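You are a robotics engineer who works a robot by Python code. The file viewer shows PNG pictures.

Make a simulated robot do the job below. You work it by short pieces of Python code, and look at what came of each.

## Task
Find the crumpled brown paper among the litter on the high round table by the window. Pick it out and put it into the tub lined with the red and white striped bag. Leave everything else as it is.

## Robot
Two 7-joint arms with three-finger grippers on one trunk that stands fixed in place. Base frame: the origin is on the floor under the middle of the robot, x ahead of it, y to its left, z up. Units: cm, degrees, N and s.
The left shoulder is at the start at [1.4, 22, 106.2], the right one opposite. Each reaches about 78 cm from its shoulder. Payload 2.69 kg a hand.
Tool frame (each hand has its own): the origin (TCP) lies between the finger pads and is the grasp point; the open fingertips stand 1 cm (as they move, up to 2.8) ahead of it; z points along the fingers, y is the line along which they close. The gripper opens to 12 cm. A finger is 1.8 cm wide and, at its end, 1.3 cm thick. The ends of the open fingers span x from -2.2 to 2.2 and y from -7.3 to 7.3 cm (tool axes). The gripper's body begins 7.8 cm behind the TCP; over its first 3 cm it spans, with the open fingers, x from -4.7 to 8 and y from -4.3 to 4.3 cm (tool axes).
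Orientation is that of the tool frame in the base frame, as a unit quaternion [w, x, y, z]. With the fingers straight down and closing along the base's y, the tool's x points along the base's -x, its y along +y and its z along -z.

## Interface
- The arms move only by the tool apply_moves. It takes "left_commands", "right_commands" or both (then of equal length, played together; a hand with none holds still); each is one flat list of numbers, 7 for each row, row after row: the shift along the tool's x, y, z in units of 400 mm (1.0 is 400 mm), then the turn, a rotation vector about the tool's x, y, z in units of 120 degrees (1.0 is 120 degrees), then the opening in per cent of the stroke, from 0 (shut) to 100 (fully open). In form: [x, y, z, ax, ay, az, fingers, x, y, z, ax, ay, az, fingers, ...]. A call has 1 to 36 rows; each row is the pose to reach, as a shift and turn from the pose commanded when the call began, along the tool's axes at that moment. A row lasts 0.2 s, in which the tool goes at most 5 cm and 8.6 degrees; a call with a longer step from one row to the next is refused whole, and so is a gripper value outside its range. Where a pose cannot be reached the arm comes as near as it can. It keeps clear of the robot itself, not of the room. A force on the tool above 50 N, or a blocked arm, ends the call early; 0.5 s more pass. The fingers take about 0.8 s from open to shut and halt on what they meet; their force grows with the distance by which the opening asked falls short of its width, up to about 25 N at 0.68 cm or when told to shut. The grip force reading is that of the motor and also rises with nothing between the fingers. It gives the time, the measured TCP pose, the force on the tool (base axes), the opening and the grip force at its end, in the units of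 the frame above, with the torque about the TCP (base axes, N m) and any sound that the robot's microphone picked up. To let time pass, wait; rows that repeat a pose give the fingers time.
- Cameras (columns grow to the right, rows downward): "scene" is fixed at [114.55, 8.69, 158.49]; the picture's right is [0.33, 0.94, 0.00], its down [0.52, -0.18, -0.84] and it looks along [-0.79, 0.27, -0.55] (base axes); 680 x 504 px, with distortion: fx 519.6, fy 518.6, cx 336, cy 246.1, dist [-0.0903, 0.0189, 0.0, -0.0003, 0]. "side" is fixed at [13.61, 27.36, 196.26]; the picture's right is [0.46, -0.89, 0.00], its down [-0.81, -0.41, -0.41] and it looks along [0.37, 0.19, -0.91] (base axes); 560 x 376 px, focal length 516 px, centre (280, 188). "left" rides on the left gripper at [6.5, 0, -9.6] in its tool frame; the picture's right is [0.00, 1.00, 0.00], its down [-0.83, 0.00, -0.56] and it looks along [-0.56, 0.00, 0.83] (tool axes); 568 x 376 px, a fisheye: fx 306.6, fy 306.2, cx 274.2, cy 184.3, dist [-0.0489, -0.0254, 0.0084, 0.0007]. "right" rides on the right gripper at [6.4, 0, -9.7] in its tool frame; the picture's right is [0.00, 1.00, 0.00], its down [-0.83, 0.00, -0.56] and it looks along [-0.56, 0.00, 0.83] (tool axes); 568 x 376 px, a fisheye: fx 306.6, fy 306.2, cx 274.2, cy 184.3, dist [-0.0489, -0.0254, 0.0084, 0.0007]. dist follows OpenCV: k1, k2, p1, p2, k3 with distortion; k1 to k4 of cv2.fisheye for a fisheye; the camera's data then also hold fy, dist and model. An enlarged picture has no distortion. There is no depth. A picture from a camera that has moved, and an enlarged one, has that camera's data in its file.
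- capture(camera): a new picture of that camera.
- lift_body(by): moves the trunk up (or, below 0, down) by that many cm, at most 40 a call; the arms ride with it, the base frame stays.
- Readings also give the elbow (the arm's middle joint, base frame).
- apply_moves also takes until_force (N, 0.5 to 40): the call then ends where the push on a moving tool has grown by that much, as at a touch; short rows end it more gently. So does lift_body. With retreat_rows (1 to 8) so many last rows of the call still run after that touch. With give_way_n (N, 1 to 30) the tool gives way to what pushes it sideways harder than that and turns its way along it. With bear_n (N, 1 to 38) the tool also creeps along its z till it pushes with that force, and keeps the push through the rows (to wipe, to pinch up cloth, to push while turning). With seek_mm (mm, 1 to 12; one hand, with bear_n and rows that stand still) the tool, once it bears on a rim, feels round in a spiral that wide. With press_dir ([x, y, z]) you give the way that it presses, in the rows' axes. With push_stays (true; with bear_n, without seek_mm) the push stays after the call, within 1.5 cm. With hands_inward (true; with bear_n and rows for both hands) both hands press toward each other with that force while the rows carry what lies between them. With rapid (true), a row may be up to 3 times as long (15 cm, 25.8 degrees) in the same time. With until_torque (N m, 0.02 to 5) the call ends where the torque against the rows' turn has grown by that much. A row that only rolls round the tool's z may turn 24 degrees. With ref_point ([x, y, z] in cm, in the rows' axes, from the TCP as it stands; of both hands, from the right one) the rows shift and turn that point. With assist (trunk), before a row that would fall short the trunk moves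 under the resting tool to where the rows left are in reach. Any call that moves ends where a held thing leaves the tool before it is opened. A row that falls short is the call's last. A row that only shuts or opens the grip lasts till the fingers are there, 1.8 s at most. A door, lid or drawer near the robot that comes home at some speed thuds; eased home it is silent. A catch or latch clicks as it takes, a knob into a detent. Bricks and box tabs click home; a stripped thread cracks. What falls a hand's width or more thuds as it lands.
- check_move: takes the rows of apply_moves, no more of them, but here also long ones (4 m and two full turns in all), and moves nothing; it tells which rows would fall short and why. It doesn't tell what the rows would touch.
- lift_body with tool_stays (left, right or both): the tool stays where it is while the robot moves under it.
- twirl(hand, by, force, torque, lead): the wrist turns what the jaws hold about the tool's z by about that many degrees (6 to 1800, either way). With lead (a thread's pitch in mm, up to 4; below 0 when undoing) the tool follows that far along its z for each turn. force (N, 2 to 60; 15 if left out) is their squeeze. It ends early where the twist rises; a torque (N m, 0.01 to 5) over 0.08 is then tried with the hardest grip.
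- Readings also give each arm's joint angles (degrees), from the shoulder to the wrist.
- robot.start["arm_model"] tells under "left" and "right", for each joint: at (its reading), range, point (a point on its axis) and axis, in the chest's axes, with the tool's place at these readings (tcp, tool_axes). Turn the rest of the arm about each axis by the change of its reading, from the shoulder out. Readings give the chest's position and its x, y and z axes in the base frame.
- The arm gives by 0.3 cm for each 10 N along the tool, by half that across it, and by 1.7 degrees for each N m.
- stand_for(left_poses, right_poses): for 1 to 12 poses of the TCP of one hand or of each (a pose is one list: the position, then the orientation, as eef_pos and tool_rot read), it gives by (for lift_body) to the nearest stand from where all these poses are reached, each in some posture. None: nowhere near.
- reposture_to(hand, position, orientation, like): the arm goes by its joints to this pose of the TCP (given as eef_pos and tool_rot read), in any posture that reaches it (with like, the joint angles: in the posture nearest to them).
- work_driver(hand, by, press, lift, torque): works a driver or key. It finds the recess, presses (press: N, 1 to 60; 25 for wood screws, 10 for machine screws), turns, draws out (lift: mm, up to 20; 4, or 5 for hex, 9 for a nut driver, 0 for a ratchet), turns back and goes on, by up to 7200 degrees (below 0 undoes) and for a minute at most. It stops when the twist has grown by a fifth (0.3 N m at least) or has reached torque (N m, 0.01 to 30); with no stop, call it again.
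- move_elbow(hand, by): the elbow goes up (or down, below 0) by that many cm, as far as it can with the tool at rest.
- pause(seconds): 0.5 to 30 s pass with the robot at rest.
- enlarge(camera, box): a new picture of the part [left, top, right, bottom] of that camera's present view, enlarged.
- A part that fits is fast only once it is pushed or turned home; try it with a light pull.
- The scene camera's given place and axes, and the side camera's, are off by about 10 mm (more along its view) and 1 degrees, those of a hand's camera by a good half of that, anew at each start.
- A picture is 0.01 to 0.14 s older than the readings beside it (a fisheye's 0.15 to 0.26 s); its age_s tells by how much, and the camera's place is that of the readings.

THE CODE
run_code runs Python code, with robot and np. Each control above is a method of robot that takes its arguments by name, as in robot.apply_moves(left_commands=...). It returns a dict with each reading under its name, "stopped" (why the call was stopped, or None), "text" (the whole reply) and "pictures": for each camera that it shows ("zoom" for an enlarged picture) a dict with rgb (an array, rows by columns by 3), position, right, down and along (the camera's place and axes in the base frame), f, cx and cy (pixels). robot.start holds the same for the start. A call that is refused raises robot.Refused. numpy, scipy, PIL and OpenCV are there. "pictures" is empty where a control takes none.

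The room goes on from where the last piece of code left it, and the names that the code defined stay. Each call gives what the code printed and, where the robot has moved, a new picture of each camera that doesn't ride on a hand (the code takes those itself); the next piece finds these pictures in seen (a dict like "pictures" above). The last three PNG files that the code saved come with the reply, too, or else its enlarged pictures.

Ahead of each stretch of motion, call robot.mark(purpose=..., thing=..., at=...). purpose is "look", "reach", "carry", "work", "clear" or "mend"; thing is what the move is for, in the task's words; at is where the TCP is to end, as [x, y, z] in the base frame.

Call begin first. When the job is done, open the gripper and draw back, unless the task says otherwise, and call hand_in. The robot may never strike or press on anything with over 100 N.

Request:
begin()

```text
The code runs in /workdir/runs/start0.
time_s: 0.0
left_eef_pos: [31.02, 35.15, 123.33]
left_tool_rot: [0.001, 0.001, 1.0, 0.001]
left_force: [-0.5, 0.0, -0.3]
left_moment: [-0.01, 0.01, 0.0]
left_grip_width: 12.0
left_grasp_force: 0.0
left_joint angles: [169.6, -10.9, -59.7, 62.4, 26.5, -112.9, -46.0]
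left_elbow: [13.5, 18.81, 132.73]
right_eef_pos: [27.95, 3.2, 123.47]
right_tool_rot: [0.0, 0.0, 1.0, 0.001]
right_force: [-0.6, 0.1, 0.2]
right_moment: [0.0, 0.01, 0.01]
right_grip_width: 12.02
right_grasp_force: 0.0
right_joint angles: [166.3, -7.1, 69.2, 46.9, -23.4, -115.2, 57.4]
right_elbow: [14.36, -16.06, 131.65]
trunk travel left (down, up): [-42.4, 1.4]
chest position: [-0.59, 0.04, 106.58]
chest axes: [[0.98, 0.0, -0.1989], [0.0, 1.0, 0.0], [0.1989, 0.0, 0.98]]
at 0 s; pictures: scene, side
```

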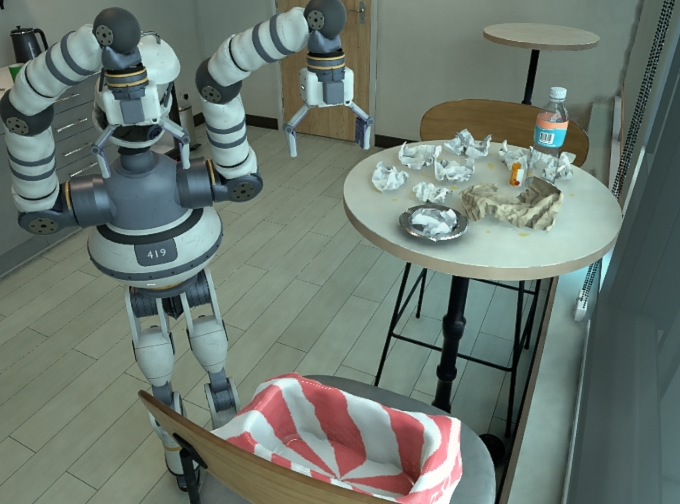

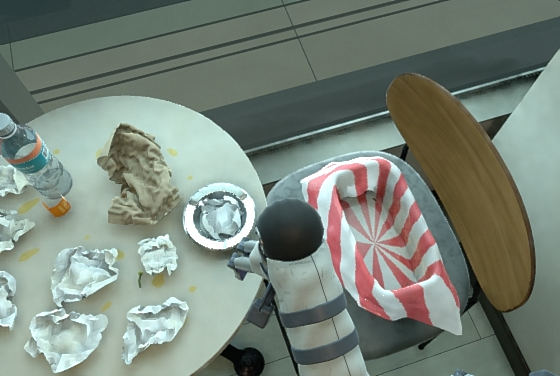

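```python
from PIL import Image
print(robot.start.keys())
print(robot.start['arm_model'])
for c,p in robot.start['pictures'].items():
    print(c,{k:v for k,v in p.items() if k!='rgb'})
z1=robot.enlarge(camera='scene',box=[430,150,590,260])
z2=robot.enlarge(camera='side',box=[60,105,240,245])
for z in (z1,z2):
    print({k:(v if k!='rgb' else v.shape) for k,v in z['pictures']['zoom'].items()})
```

```text
dict_keys(['stopped', 'text', 'time_s', 'left_eef_pos', 'left_tool_rot', 'left_force', 'left_moment', 'left_grip_width', 'left_grasp_force', 'left_joint angles', 'left_elbow', 'right_eef_pos', 'right_tool_rot', 'right_force', 'right_moment', 'right_grip_width', 'right_grasp_force', 'right_joint angles', 'right_elbow', 'trunk travel left (down, up)', 'chest position', 'chest axes', 'pictures', 'arm_model'])
{'left': {'at': [169.6, -10.93, -59.67, 62.4, 26.51, -112.9, -46.03], 'range': [[-66.0, 170.0], [-23.0, 147.0], [-147.0, 147.0], [2.0, 144.0], [-164.0, 164.0], [-115.0, 115.0], [-172.0, 172.0]], 'point': [[2.0, 15.42, 0.0], [2.0, 22.02, 0.0], [3.55, 20.37, 8.44], [8.65, 18.9, 28.32], [13.13, 23.02, 35.03], [23.16, 35.14, 44.34], [24.25, 35.14, 38.95]], 'axis': [[0.0, -1.0, 0.0], [-0.9836, 0.0, 0.1806], [-0.1773, 0.1896, -0.9657], [-0.8316, 0.4959, 0.25], [-0.5486, -0.6632, -0.5092], [0.7055, -0.694, 0.1438], [-0.1999, -0.0001, 0.9798]], 'slides': [False, False, False, False, False, False, False], 'tcp': [27.56, 35.14, 22.74], 'tool_axes': [[-0.9798, -0.0004, -0.1999], [-0.0004, 1.0, 0.0001], [0.1999, 0.0001, -0.9798]]}, 'right': {'at': [166.32, -7.07, 69.24, 46.94, -23.37, -115.16, 57.42], 'range': [[-66.0, 170.0], [-23.0, 147.0], [-147.0, 147.0], [2.0, 144.0], [-164.0, 164.0], [-115.0, 115.0], [-172.0, 172.0]], 'point': [[2.0, -15.42, 0.0], [2.0, -22.02, 0.0], [4.05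, -20.95, 8.42], [9.74, -15.81, 27.52], [12.98, -10.8, 34.33], [20.15, 3.13, 43.75], [21.25, 3.14, 38.36]], 'axis': [[0.0, -1.0, 0.0], [0.9716, 0.0, -0.2366], [0.2348, 0.123, 0.9642], [-0.9188, 0.3518, 0.1788], [0.392, 0.7621, 0.5153], [0.8256, -0.5386, 0.1683], [0.2006, 0.0013, -0.9797]], 'slides': [False, False, False, False, False, False, False], 'tcp': [24.57, 3.16, 22.16], 'tool_axes': [[-0.9797, 0.0001, -0.2006], [-0.0002, 1.0, 0.0013], [0.2006, 0.0013, -0.9797]]}}
scene {'position': array([114.55,   8.69, 158.49]), 'right': array([0.3281, 0.9447, 0.    ]), 'down': array([ 0.5196, -0.1804, -0.8351]), 'along': array([-0.7889,  0.274 , -0.5501]), 'f': 519.6, 'cx': 336.0, 'cy': 246.1, 'fy': 518.6, 'dist': array([-0.0903,  0.0189,  0.    , -0.0003,  0.    ]), 'model': 'radial', 'age_s': 0.044}
right {'position': array([ 21.49,   3.05, 133.15]), 'right': array([-0.0047,  1.    ,  0.0022]), 'down': array([0.83  , 0.0026, 0.5578]), 'along': array([ 0.5578,  0.0045, -0.83  ]), 'f': 306.6, 'cx': 274.2, 'cy': 184.3, 'fy': 306.2, 'dist': array([-0.0489, -0.0254,  0.0084,  0.0007]), 'model': 'fisheye', 'age_s': 0.187}
left {'position': array([ 24.58,  34.99, 133.11]), 'right': array([4.6e-03, 1.0e+00, 2.0e-04]), 'down': array([ 0.8311, -0.004 ,  0.5562]), 'along': array([ 0.5562, -0.0024, -0.8311]), 'f': 306.6, 'cx': 274.2, 'cy': 184.3, 'fy': 306.2, 'dist': array([-0.0489, -0.0254,  0.0084,  0.0007]), 'model': 'fisheye', 'age_s': 0.175}
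side {'position': array([ 13.61,  27.36, 196.26]), 'right': array([ 0.4551, -0.8905,  0.    ]), 'down': array([-0.8111, -0.4145, -0.4127]), 'along': array([ 0.3675,  0.1878, -0.9109]), 'f': 516.5, 'cx': 280.0, 'cy': 188.0, 'age_s': 0.055}
{'position': array([114.55,   8.69, 158.49]), 'right': array([0.3281, 0.9447, 0.    ]), 'down': array([ 0.5196, -0.1804, -0.8351]), 'along': array([-0.7889,  0.274 , -0.5501]), 'f': 2126.4, 'cx': -386.1, 'cy': 426.2, 'age_s': 0.044, 'rgb': (507, 680, 3)}
{'position': array([ 13.61,  27.36, 196.26]), 'right': array([ 0.4551, -0.8905,  0.    ]), 'down': array([-0.8111, -0.4145, -0.4127]), 'along': array([ 0.3675,  0.1878, -0.9109]), 'f': 1387.2, 'cx': 629.1, 'cy': 222.9, 'age_s': 0.055, 'rgb': (376, 560, 3)}
at 0 s; pictures: 002_zoom.png, 003_zoom.png
```

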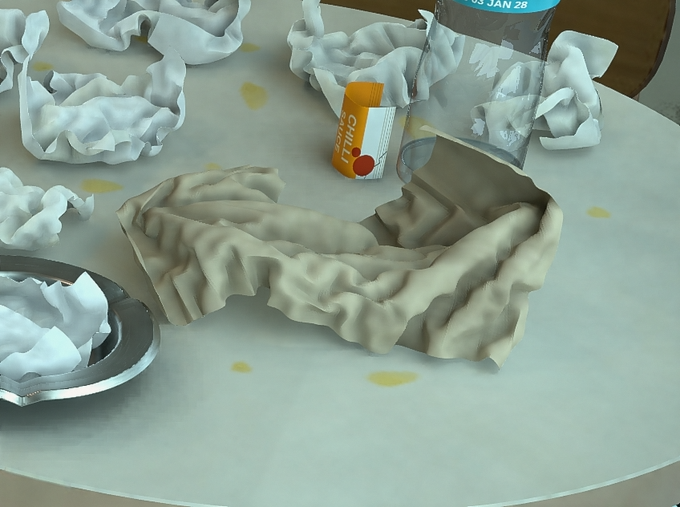

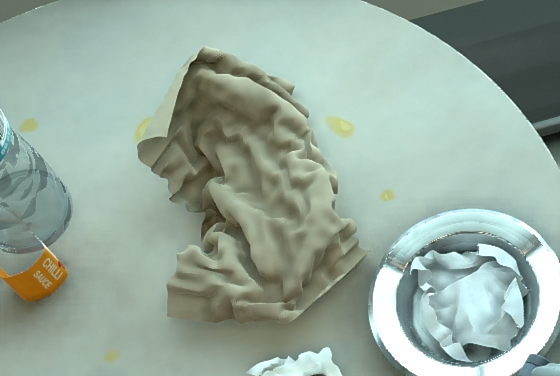

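```python
import cv2
from scipy.spatial.transform import Rotation as Rot
def ray(p,uv):
    uv=np.array(uv,float)
    if p.get('dist') is not None:
        K=np.array([[p['f'],0,p['cx']],[0,p['fy'],p['cy']],[0,0,1]])
        if p['model']=='fisheye':
            xy=cv2.fisheye.undistortPoints(uv.reshape(1,1,2),K,np.array(p['dist'])).ravel()
        else:
            xy=cv2.undistortPoints(uv.reshape(1,1,2),K,np.array(p['dist'])).ravel()
    else:
        xy=np.array([(uv[0]-p['cx'])/p['f'],(uv[1]-p['cy'])/p['f']])
    d=p['right']*xy[0]+p['down']*xy[1]+p['along']
    return np.array(p['position'],float),d/np.linalg.norm(d)
def proj(p,X):
    X=np.atleast_2d(np.array(X,float))-p['position']
    c=np.stack([X@p['right'],X@p['down'],X@p['along']],1)
    if p.get('dist') is not None:
        K=np.array([[p['f'],0,p['cx']],[0,p['fy'],p['cy']],[0,0,1]])
        if p['model']=='fisheye':
            return cv2.fisheye.projectPoints(c.reshape(-1,1,3),np.zeros(3),np.zeros(3),K,np.array(p['dist']))[0].reshape(-1,2)
        return cv2.projectPoints(c,np.zeros(3),np.zeros(3),K,np.array(p['dist']))[0].reshape(-1,2)
    return np.stack([p['cx']+p['f']*c[:,0]/c[:,2],p['cy']+p['f']*c[:,1]/c[:,2]],1)
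def tri(*obs):
    A=np.zeros((3,3));b=np.zeros(3);rs=[]
    for p,uv in obs:
        o,d=ray(p,uv);M=np.eye(3)-np.outer(d,d);A+=M;b+=M@o;rs.append((o,M))
    X=np.linalg.solve(A,b)
    return X.round(2),[round(float(np.linalg.norm(M@(X-o))),2) for o,M in rs]
def onz(p,uv,z):
    o,d=ray(p,uv);return (o+d*(z-o[2])/d[2]).round(2)
A=z1['pictures']['zoom'];B=z2['pictures']['zoom']
for n,a,b in [('spot1',(392,378),(339,126)),('spot2',(240,368),(387,195)),('spot3',(598,212),(28,125)),('spot4',(253,95),(112,357)),
  ('cornerA',(170,323),(366,250)),('cornerB',(497,368),(294,86)),('flap',(422,127),(137,148)),('tip',(118,211),(290,320)),('tip2',(556,200),(205,47)),('c3',(280,170),(167,316)),('sachet',(365,85),(35,298))]:
    print(n,tri((A,a),(B,b)))
P=robot.start['pictures']
Image.fromarray(P['left']['rgb']).resize((1136,752)).save('l.png')
Image.fromarray(P['right']['rgb']).resize((1136,752)).save('r.png')
```

```text
spot1 (array([ 47.61,  69.27, 106.09]), [0.7, 0.7])
spot2 (array([ 44.39,  63.23, 106.  ]), [0.71, 0.71])
spot3 (array([ 37.23,  89.79, 106.01]), [0.64, 0.64])
spot4 (array([ 25.55,  73.69, 109.4 ]), [2.41, 2.41])
cornerA (array([ 39.93,  62.23, 106.15]), [0.68, 0.68])
cornerB (array([ 48.89,  73.96, 106.39]), [0.73, 0.73])
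flap (array([ 37.27,  77.18, 112.98]), [0.48, 0.48])
tip (array([ 32.57,  63.32, 108.36]), [0.73, 0.73])
tip2 (array([ 46.08,  77.72, 113.08]), [0.64, 0.64])
c3 (array([ 29.95,  73.05, 107.16]), [2.27, 2.27])
sachet (array([ 26.52,  80.49, 109.43]), [2.1, 2.1])
at 0 s; pictures: l.png, r.png
```

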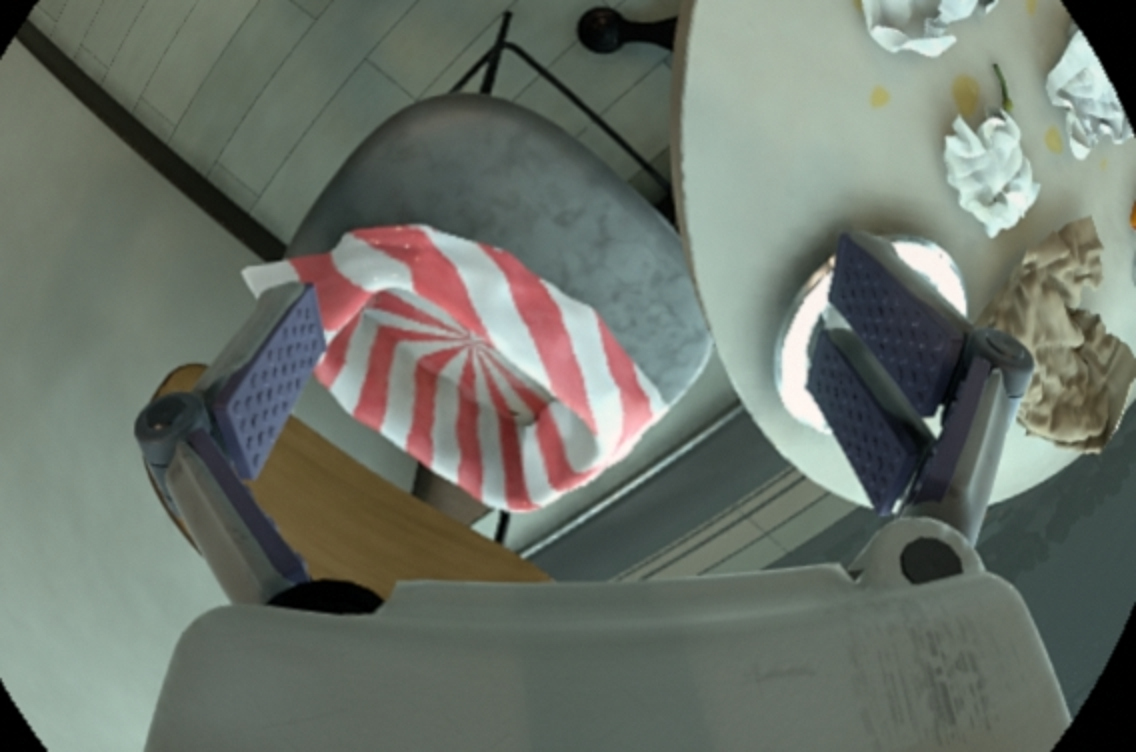

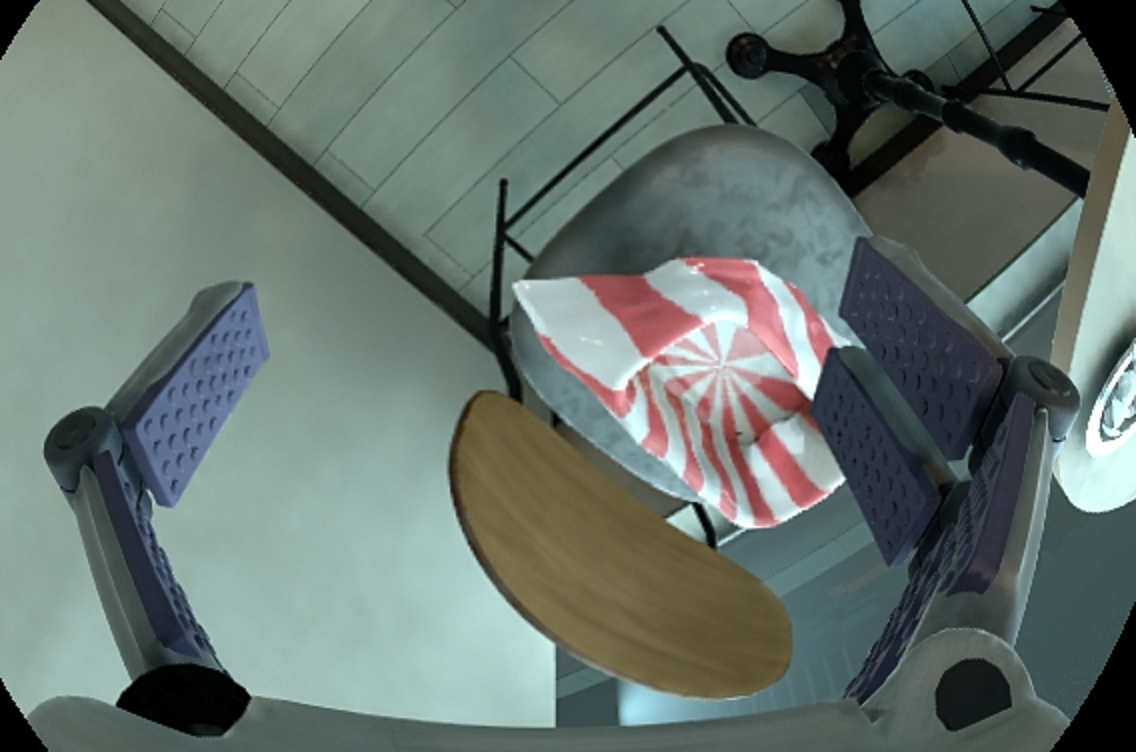

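```python
z3=robot.enlarge(camera='scene',box=[190,340,490,504])
z4=robot.enlarge(camera='side',box=[260,130,540,360])
z5=robot.enlarge(camera='left',box=[440,60,568,250])
C=z3['pictures']['zoom'];D=z4['pictures']['zoom'];E=z5['pictures']['zoom']
for z in (C,D,E):
    print({k:(v if k!='rgb' else v.shape) for k,v in z.items()})
```

```text
{'position': array([114.55,   8.69, 158.49]), 'right': array([0.3281, 0.9447, 0.    ]), 'down': array([ 0.5196, -0.1804, -0.8351]), 'along': array([-0.7889,  0.274 , -0.5501]), 'f': 1143.2, 'cx': 330.5, 'cy': -103.9, 'age_s': 0.044, 'rgb': (507, 680, 3)}
{'position': array([ 13.61,  27.36, 196.26]), 'right': array([ 0.4551, -0.8905,  0.    ]), 'down': array([-0.8111, -0.4145, -0.4127]), 'along': array([ 0.3675,  0.1878, -0.9109]), 'f': 844.4, 'cx': 102.3, 'cy': 94.8, 'age_s': 0.055, 'rgb': (376, 560, 3)}
{'position': array([ 24.58,  34.99, 133.11]), 'right': array([4.6e-03, 1.0e+00, 2.0e-04]), 'down': array([ 0.8311, -0.004 ,  0.5562]), 'along': array([ 0.5562, -0.0024, -0.8311]), 'f': 224.1, 'cx': 87.2, 'cy': 480.4, 'age_s': 0.175, 'rgb': (568, 568, 3)}
at 0 s; pictures: 004_zoom.png, 005_zoom.png, 006_zoom.png
```

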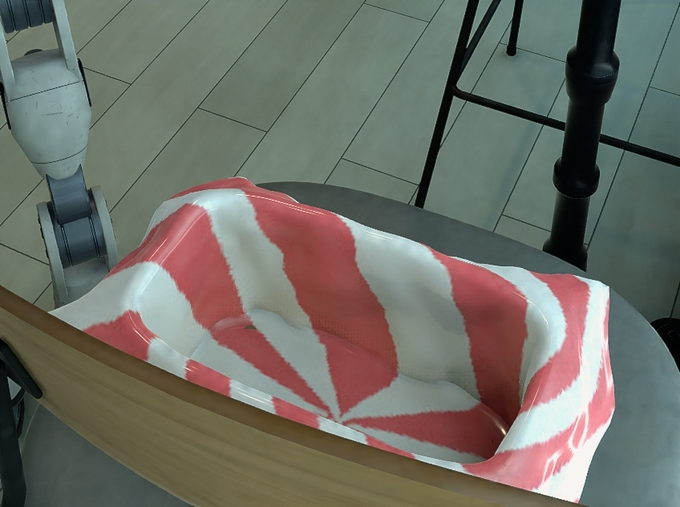

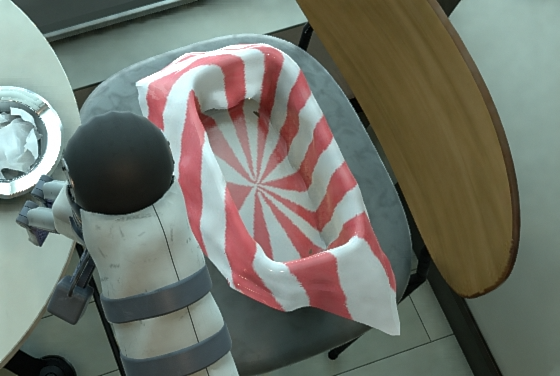

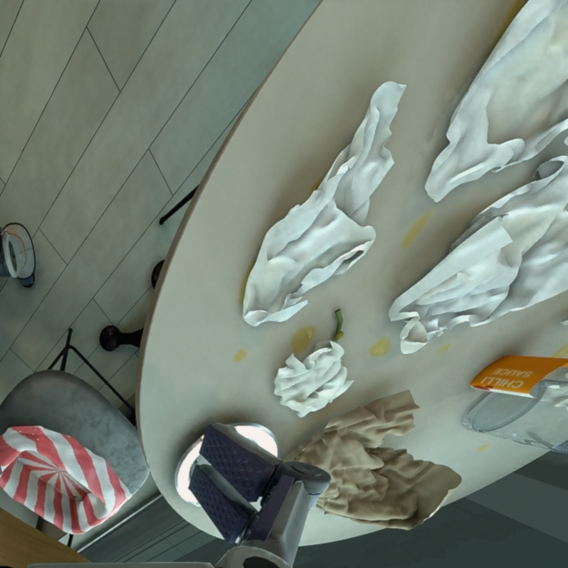

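```python
L0=P['left'];R0=P['right']
print('centre',tri((C,(339,418)),(D,(257,184)),(L0,(236,170)),(R0,(360,182))))
print('centre LR',tri((L0,(236,170)),(R0,(360,182))))
print('centre CD',tri((C,(339,418)),(D,(257,184))))
print('rim corner near',tri((C,(195,200)),(D,(272,268)),(R0,(350,145))))
print('rim corner 2',tri((C,(135,312)),(D,(358,238)),(R0,(312,193))))
print('rim corner 3',tri((C,(535,300)),(D,(192,92))))
print('bag tip',tri((D,(398,335)),(L0,(122,135)),(R0,(257,142))))
def ortho(p,z,x0,x1,y0,y1,s=12):
    xs=np.arange(x1,x0,-1/s);ys=np.arange(y1,y0,-1/s)
    X,Y=np.meshgrid(xs,ys,indexing='ij')
    uv=proj(p,np.stack([X.ravel(),Y.ravel(),np.full(X.size,z)],1)).reshape(*X.shape,2).astype(np.float32)
    im=cv2.remap(np.ascontiguousarray(p['rgb']),uv[...,0],uv[...,1],cv2.INTER_LINEAR)
    for x in range(int(np.ceil(x0/5))*5,x1+1,5):
        r=int((x1-x)*s);cv2.line(im,(0,r),(im.shape[1],r),(255,255,0),1) if x%10==0 else None;cv2.putText(im,str(x),(2,r-2),0,0.4,(0,0,255),1)
    for y in range(int(np.ceil(y0/5))*5,y1+1,5):
        c=int((y1-y)*s);cv2.line(im,(c,0),(c,im.shape[0]),(255,255,0),1) if y%10==0 else None;cv2.putText(im,str(y),(c+2,10),0,0.4,(0,0,255),1)
    return im
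Image.fromarray(np.hstack([ortho(P['side'],107.5,15,65,45,95),ortho(P['scene'],107.5,15,65,45,95)])).save('o1.png')
Image.fromarray(np.vstack([np.hstack([ortho(P['side'],88,30,85,0,55,9),ortho(P['scene'],88,30,85,0,55,9)]),np.hstack([ortho(L0,88,30,85,0,55,9),ortho(R0,88,30,85,0,55,9)])])).save('o2.png')
```

```text
centre (array([62.45, 25.75, 70.4 ]), [1.72, 1.12, 0.13, 0.78])
centre LR (array([63.28, 25.45, 69.36]), [0.25, 0.25])
centre CD (array([62.21, 26.17, 70.18]), [1.38, 1.38])
rim corner near (array([46.88, 18.76, 82.33]), [1.18, 0.24, 1.09])
rim corner 2 (array([56.51, 11.18, 83.49]), [1.66, 1.45, 0.47])
rim corner 3 (array([66.  , 40.57, 83.77]), [1.59, 1.59])
bag tip (array([49.42, -0.52, 74.86]), [1.08, 0.66, 0.48])
at 0 s; pictures: o1.png, o2.png
```

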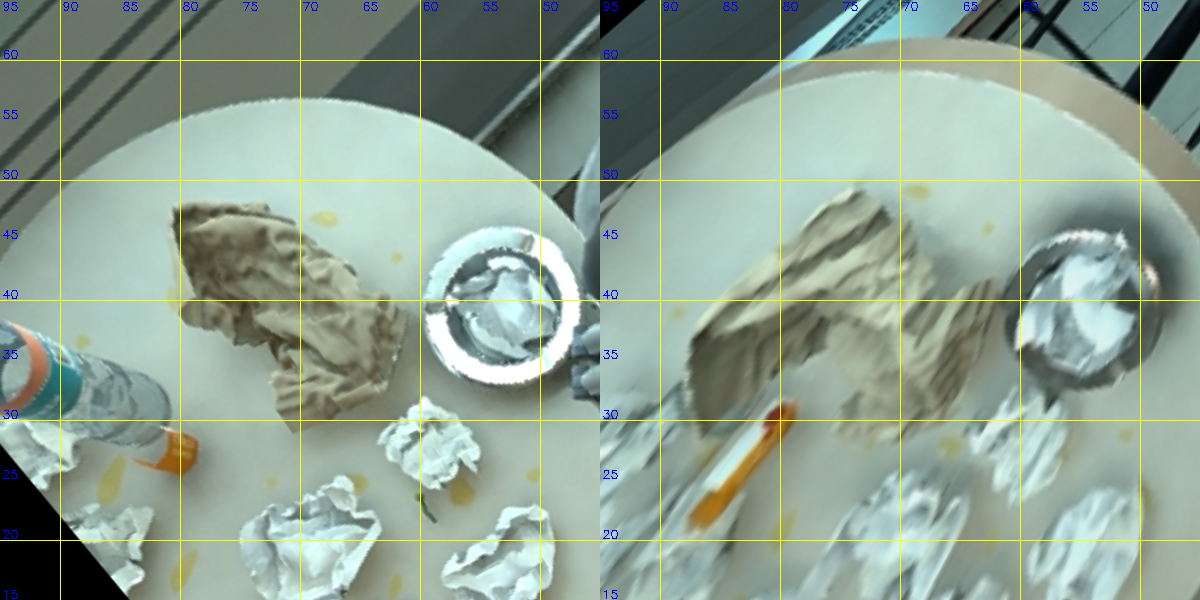

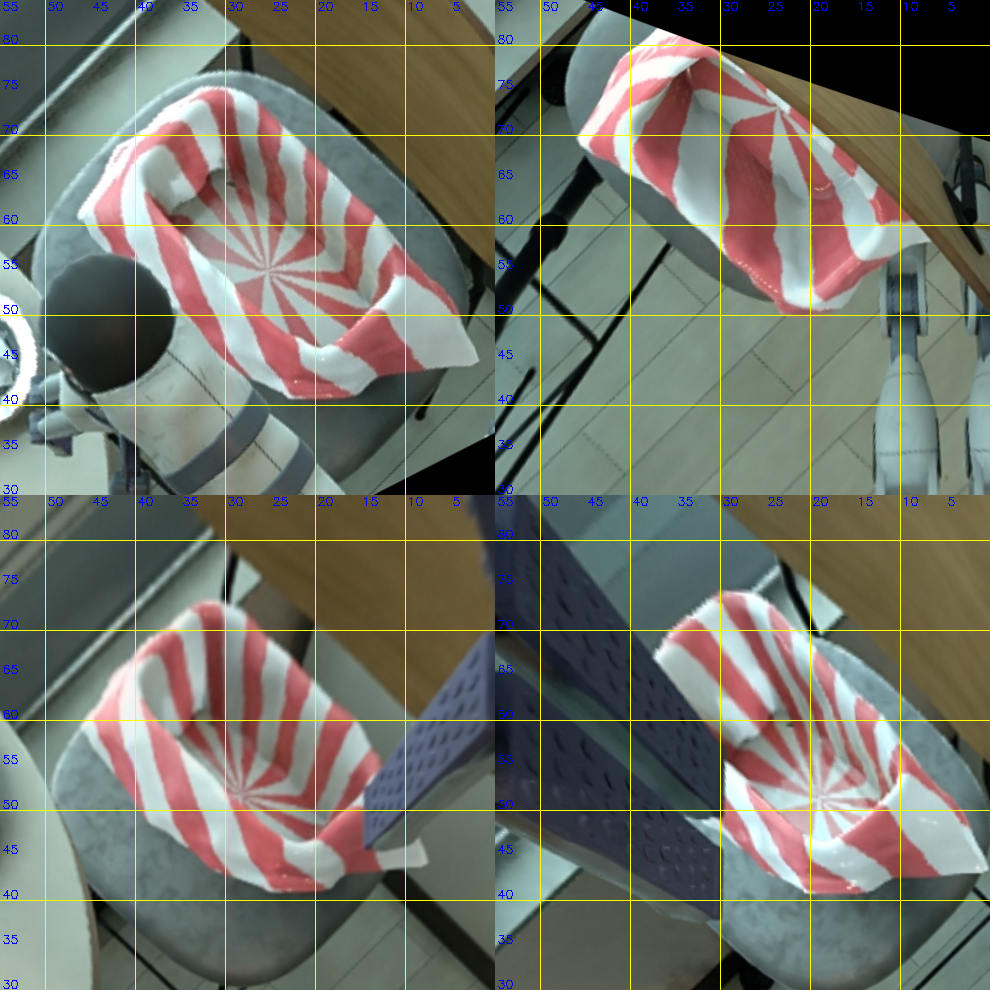

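```python
def Rq(q): return Rot.from_quat([q[1],q[2],q[3],q[0]])
def qR(R):
    q=R.as_quat();return [float(q[3]),float(q[0]),float(q[1]),float(q[2])]
def toolR(az,tilt,camtop=True):
    a=np.radians(az);t=np.radians(tilt)
    u=np.array([np.cos(a),np.sin(a),0]);up=np.array([0,0,1.])
    z=u*np.sin(t)-up*np.cos(t);x=u*np.cos(t)+up*np.sin(t)
    if not camtop:x=-x
    return Rot.from_matrix(np.stack([x,np.cross(z,x),z],1))
for ct in (True,False):
  for t in (0,15,20,25,30,35,40):
    r=robot.stand_for(left_poses=[[39.5,69.5,108]+qR(toolR(45,t,ct))])
    r2=robot.stand_for(left_poses=[[61.5,26,80]+qR(toolR(47,t,ct))])
    print(ct,t,r['text'],'|',r2['text'])
z6=robot.enlarge(camera='side',box=[85,115,195,235])
z7=robot.enlarge(camera='scene',box=[452,165,572,240])
F=z6['pictures']['zoom'];G=z7['pictures']['zoom']
Image.fromarray(F['rgb']).resize((F['rgb'].shape[1]*2,F['rgb'].shape[0]*2),Image.LANCZOS).save('f.png')
Image.fromarray(G['rgb']).resize((G['rgb'].shape[1]*2,G['rgb'].shape[0]*2),Image.LANCZOS).save('g.png')
```

```text
True 0 by: None | by: None
True 15 by: None | by: -10.0
True 20 by: None | by: -10.0
True 25 by: None | by: -10.0
True 30 by: None | by: -10.0
True 35 by: 0.0 | by: -10.0
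True 40 by: 0.0 | by: -10.0
False 0 by: None | by: None
False 15 by: None | by: -10.0
False 20 by: None | by: -10.0
False 25 by: None | by: -10.0
False 30 by: None | by: -10.0
False 35 by: 0.0 | by: -10.0
False 40 by: 0.0 | by: -20.0
at 0 s; pictures: scene, side, f.png, g.png
```

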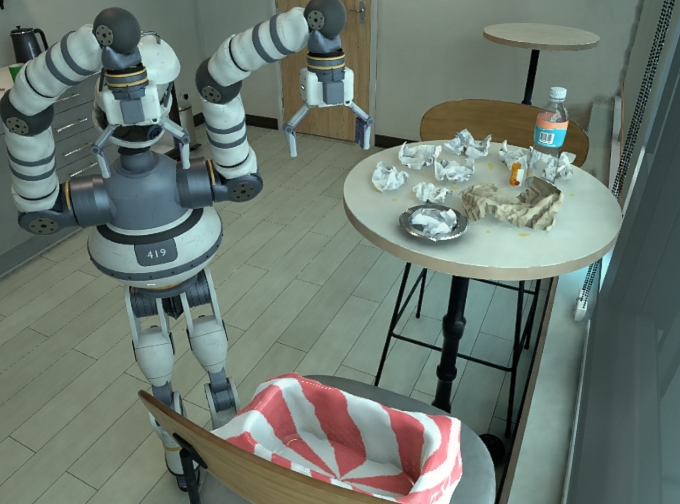

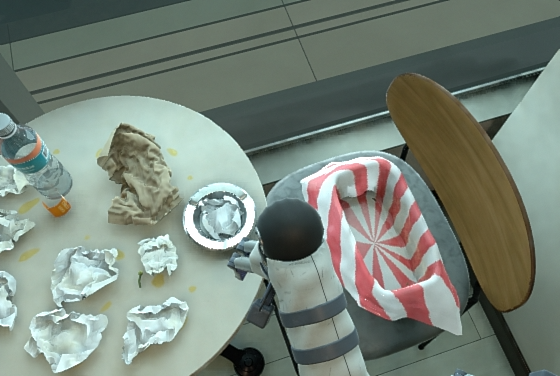

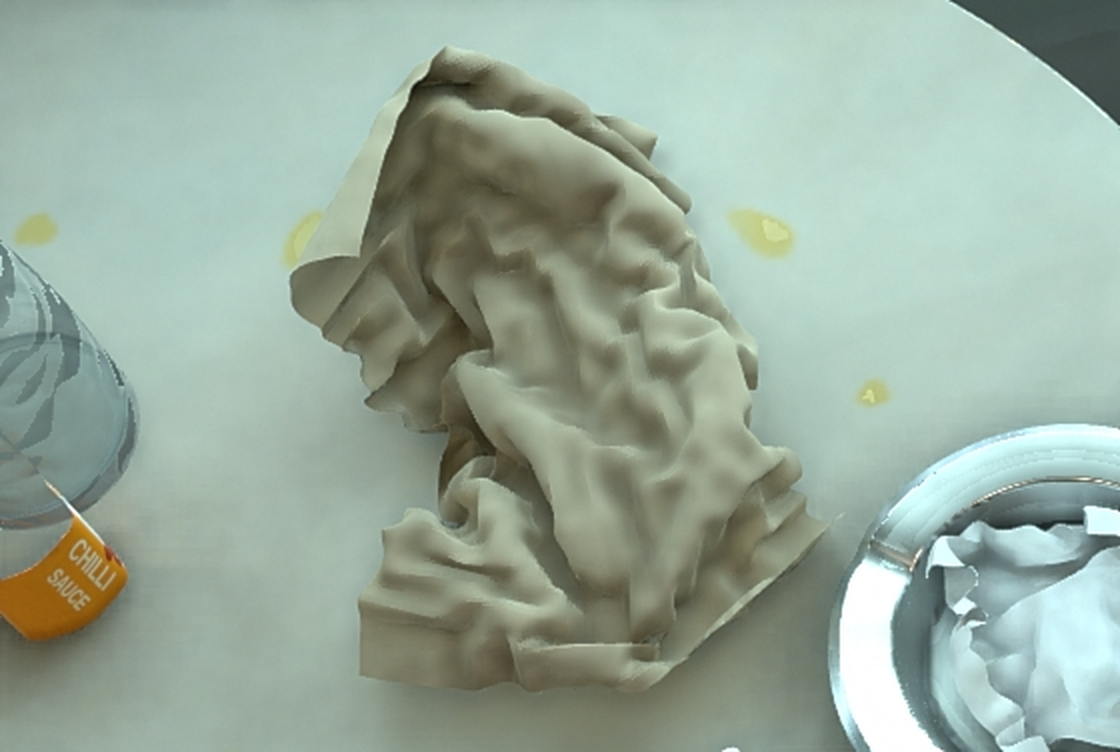

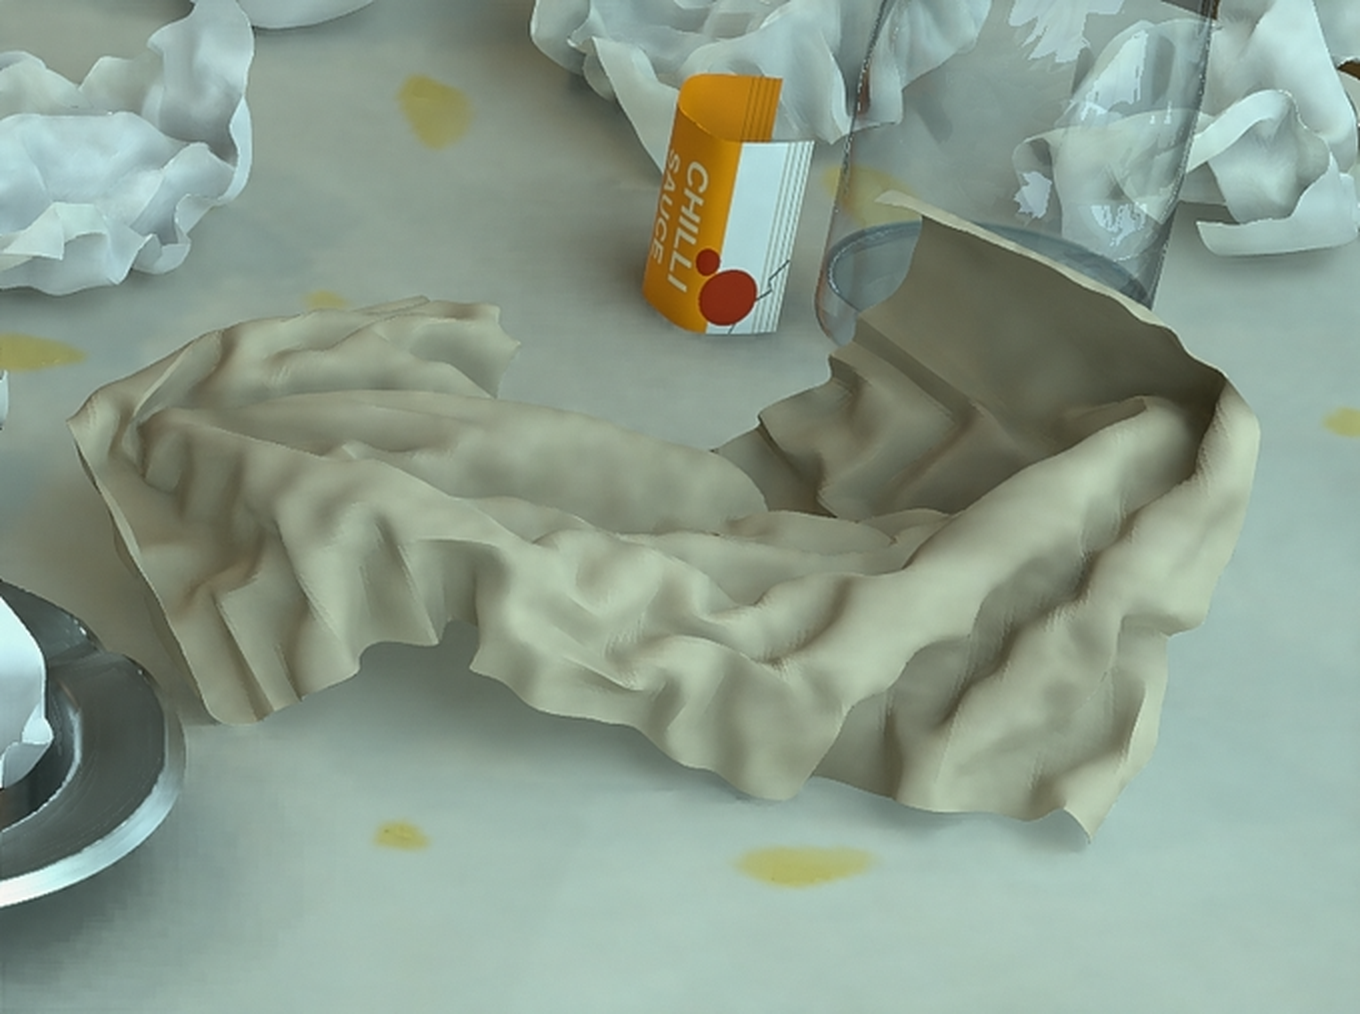

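```python
from scipy.spatial.transform import Slerp
from scipy.optimize import least_squares
AM=robot.start['arm_model']['left']
def fk(q,st):
    Rm=np.eye(3);t=np.zeros(3);pts=[]
    for i in range(7):
        a=np.array(AM['axis'][i]);a=a/np.linalg.norm(a);p=np.array(AM['point'][i])
        pts.append(Rm@p+t)
        Ri=Rot.from_rotvec(a*np.radians(q[i]-AM['at'][i])).as_matrix()
        t=t+Rm@(p-Ri@p);Rm=Rm@Ri
    Cm=np.array(st['chest axes']).T;c=np.array(st['chest position'])
    return Cm@(Rm@np.array(AM['tcp'])+t)+c, Rot.from_matrix(Cm@Rm@np.array(AM['tool_axes']).T), np.array([Cm@p+c for p in pts])
st=robot.start
p,R,pts=fk(st['left_joint angles'],st);print(p,qR(R),pts.round(1))
def rows_from(p0,R0_,poses,grips):
    out=[]
    for (p,R),g in zip(poses,grips):
        d=R0_.inv().apply(np.array(p)-p0)/40
        rv=np.degrees((R0_.inv()*R).as_rotvec())/120
        out+=list(map(float,d))+list(map(float,rv))+[float(g)]
    return out
p0=np.array(st['left_eef_pos']);Rs=Rq(st['left_tool_rot'])
def seg(pa,Ra,pb,Rb,n):
    sl=Slerp([0,1],Rot.concatenate([Ra,Rb]))
    return [(np.array(pa)+(np.array(pb)-np.array(pa))*s,sl(s)) for s in np.arange(1,n+1)/n]
for az in (48,53,58,63):
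  for t in (35,40):
    Rg=toolR(az,t);g=np.array([39.5,69.3,107.6]);h=g-Rg.apply([0,0,1])*11
    poses=seg(p0,Rs,h,Rg,20)+seg(h,Rg,g,Rg,5)
    r=robot.check_move(left_commands=rows_from(p0,Rs,poses,[100]*25))
    print(az,t,h.round(1),r['text'])
```

```text
[ 30.9287046   35.20739645 123.38257763] [0.0005015188756699911, -0.0008249883034522375, 0.9999995336948196, -2.1983169440470165e-05] [[  1.4  15.5 106.2]
 [  1.4  22.1 106.2]
 [  4.6  20.4 114.1]
 [ 13.5  19.  132.6]
 [ 19.2  23.1 138.3]
 [ 30.9  35.2 145.4]
 [ 30.9  35.2 139.9]]
48 35 [ 35.3  64.6 116.6] left hand would fall short: row 18, 19, 20, 21, 22, 23, 24, 25 (row 18: joint 1, 7 at its end (1 is at the shoulder); short by 0.6 cm and 3.0 degrees; another posture of the arm reaches the last pose; with assist the robot looks for a place from which the rows are in reach)
48 40 [ 34.8  64.  116. ] left hand would fall short: row 18, 19, 20, 21, 22, 23, 24, 25 (row 18: joint 1, 7 at its end (1 is at the shoulder); short by 1.3 cm and 6.0 degrees; another posture of the arm reaches the last pose; with assist the robot looks for a place from which the rows are in reach)
53 35 [ 35.7  64.3 116.6] left hand would fall short: row 19, 20, 21, 22 (row 19: joint 1, 7 at its end (1 is at the shoulder); short by 0.6 cm and 3.0 degrees; another posture of the arm reaches the last pose; with assist the robot looks for a place from which the rows are in reach)
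53 40 [ 35.2  63.7 116. ] left hand would fall short: row 19, 20, 21, 22, 23, 24 (row 19: joint 1, 7 at its end (1 is at the shoulder); short by 1.3 cm and 6.0 degrees; another posture of the arm reaches the last pose; with assist the robot looks for a place from which the rows are in reach)
58 35 [ 36.2  63.9 116.6] every row is in reach
58 40 [ 35.8  63.3 116. ] left hand would fall short: row 20, 21 (row 20: joint 1, 7 at its end (1 is at the shoulder); short by 0.9 cm and 5.0 degrees; another posture of the arm reaches the last pose; with assist the robot looks for a place from which the rows are in reach)
63 35 [ 36.6  63.7 116.6] every row is in reach
63 40 [ 36.3  63.  116. ] every row is in reach
at 0 s; pictures: scene, side
```

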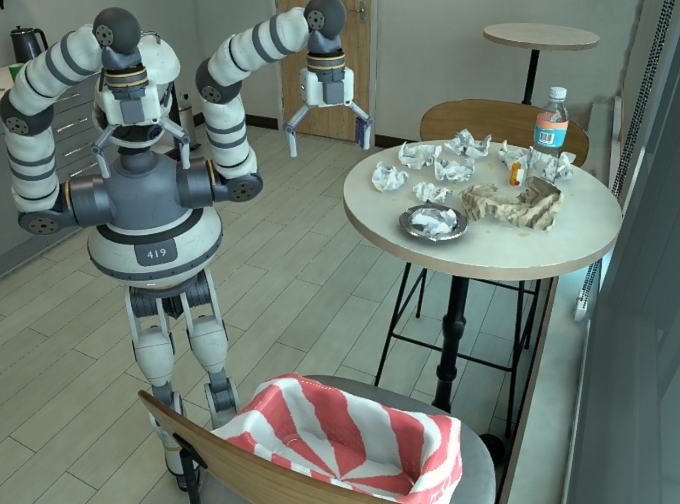

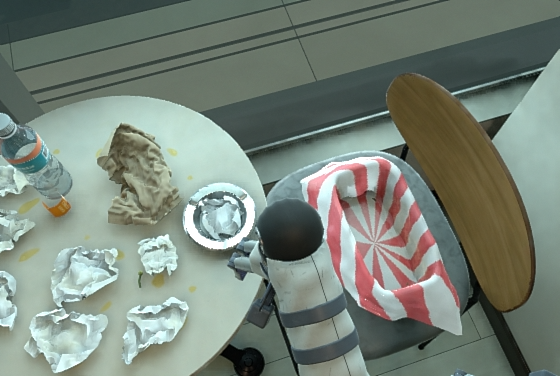

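```python
def zoom(cam,box,name,k=2):
    Z=robot.enlarge(camera=cam,box=box)['pictures']['zoom']
    Image.fromarray(Z['rgb']).resize((int(Z['rgb'].shape[1]*k),int(Z['rgb'].shape[0]*k)),Image.LANCZOS).save(name)
    return Z
H=zoom('left',[490,105,566,228],'h.png')
I=zoom('scene',[340,80,630,295],'i.png')
J=zoom('side',[0,90,290,376],'j.png')
```

```text
at 0 s; pictures: h.png, i.png, j.png
```

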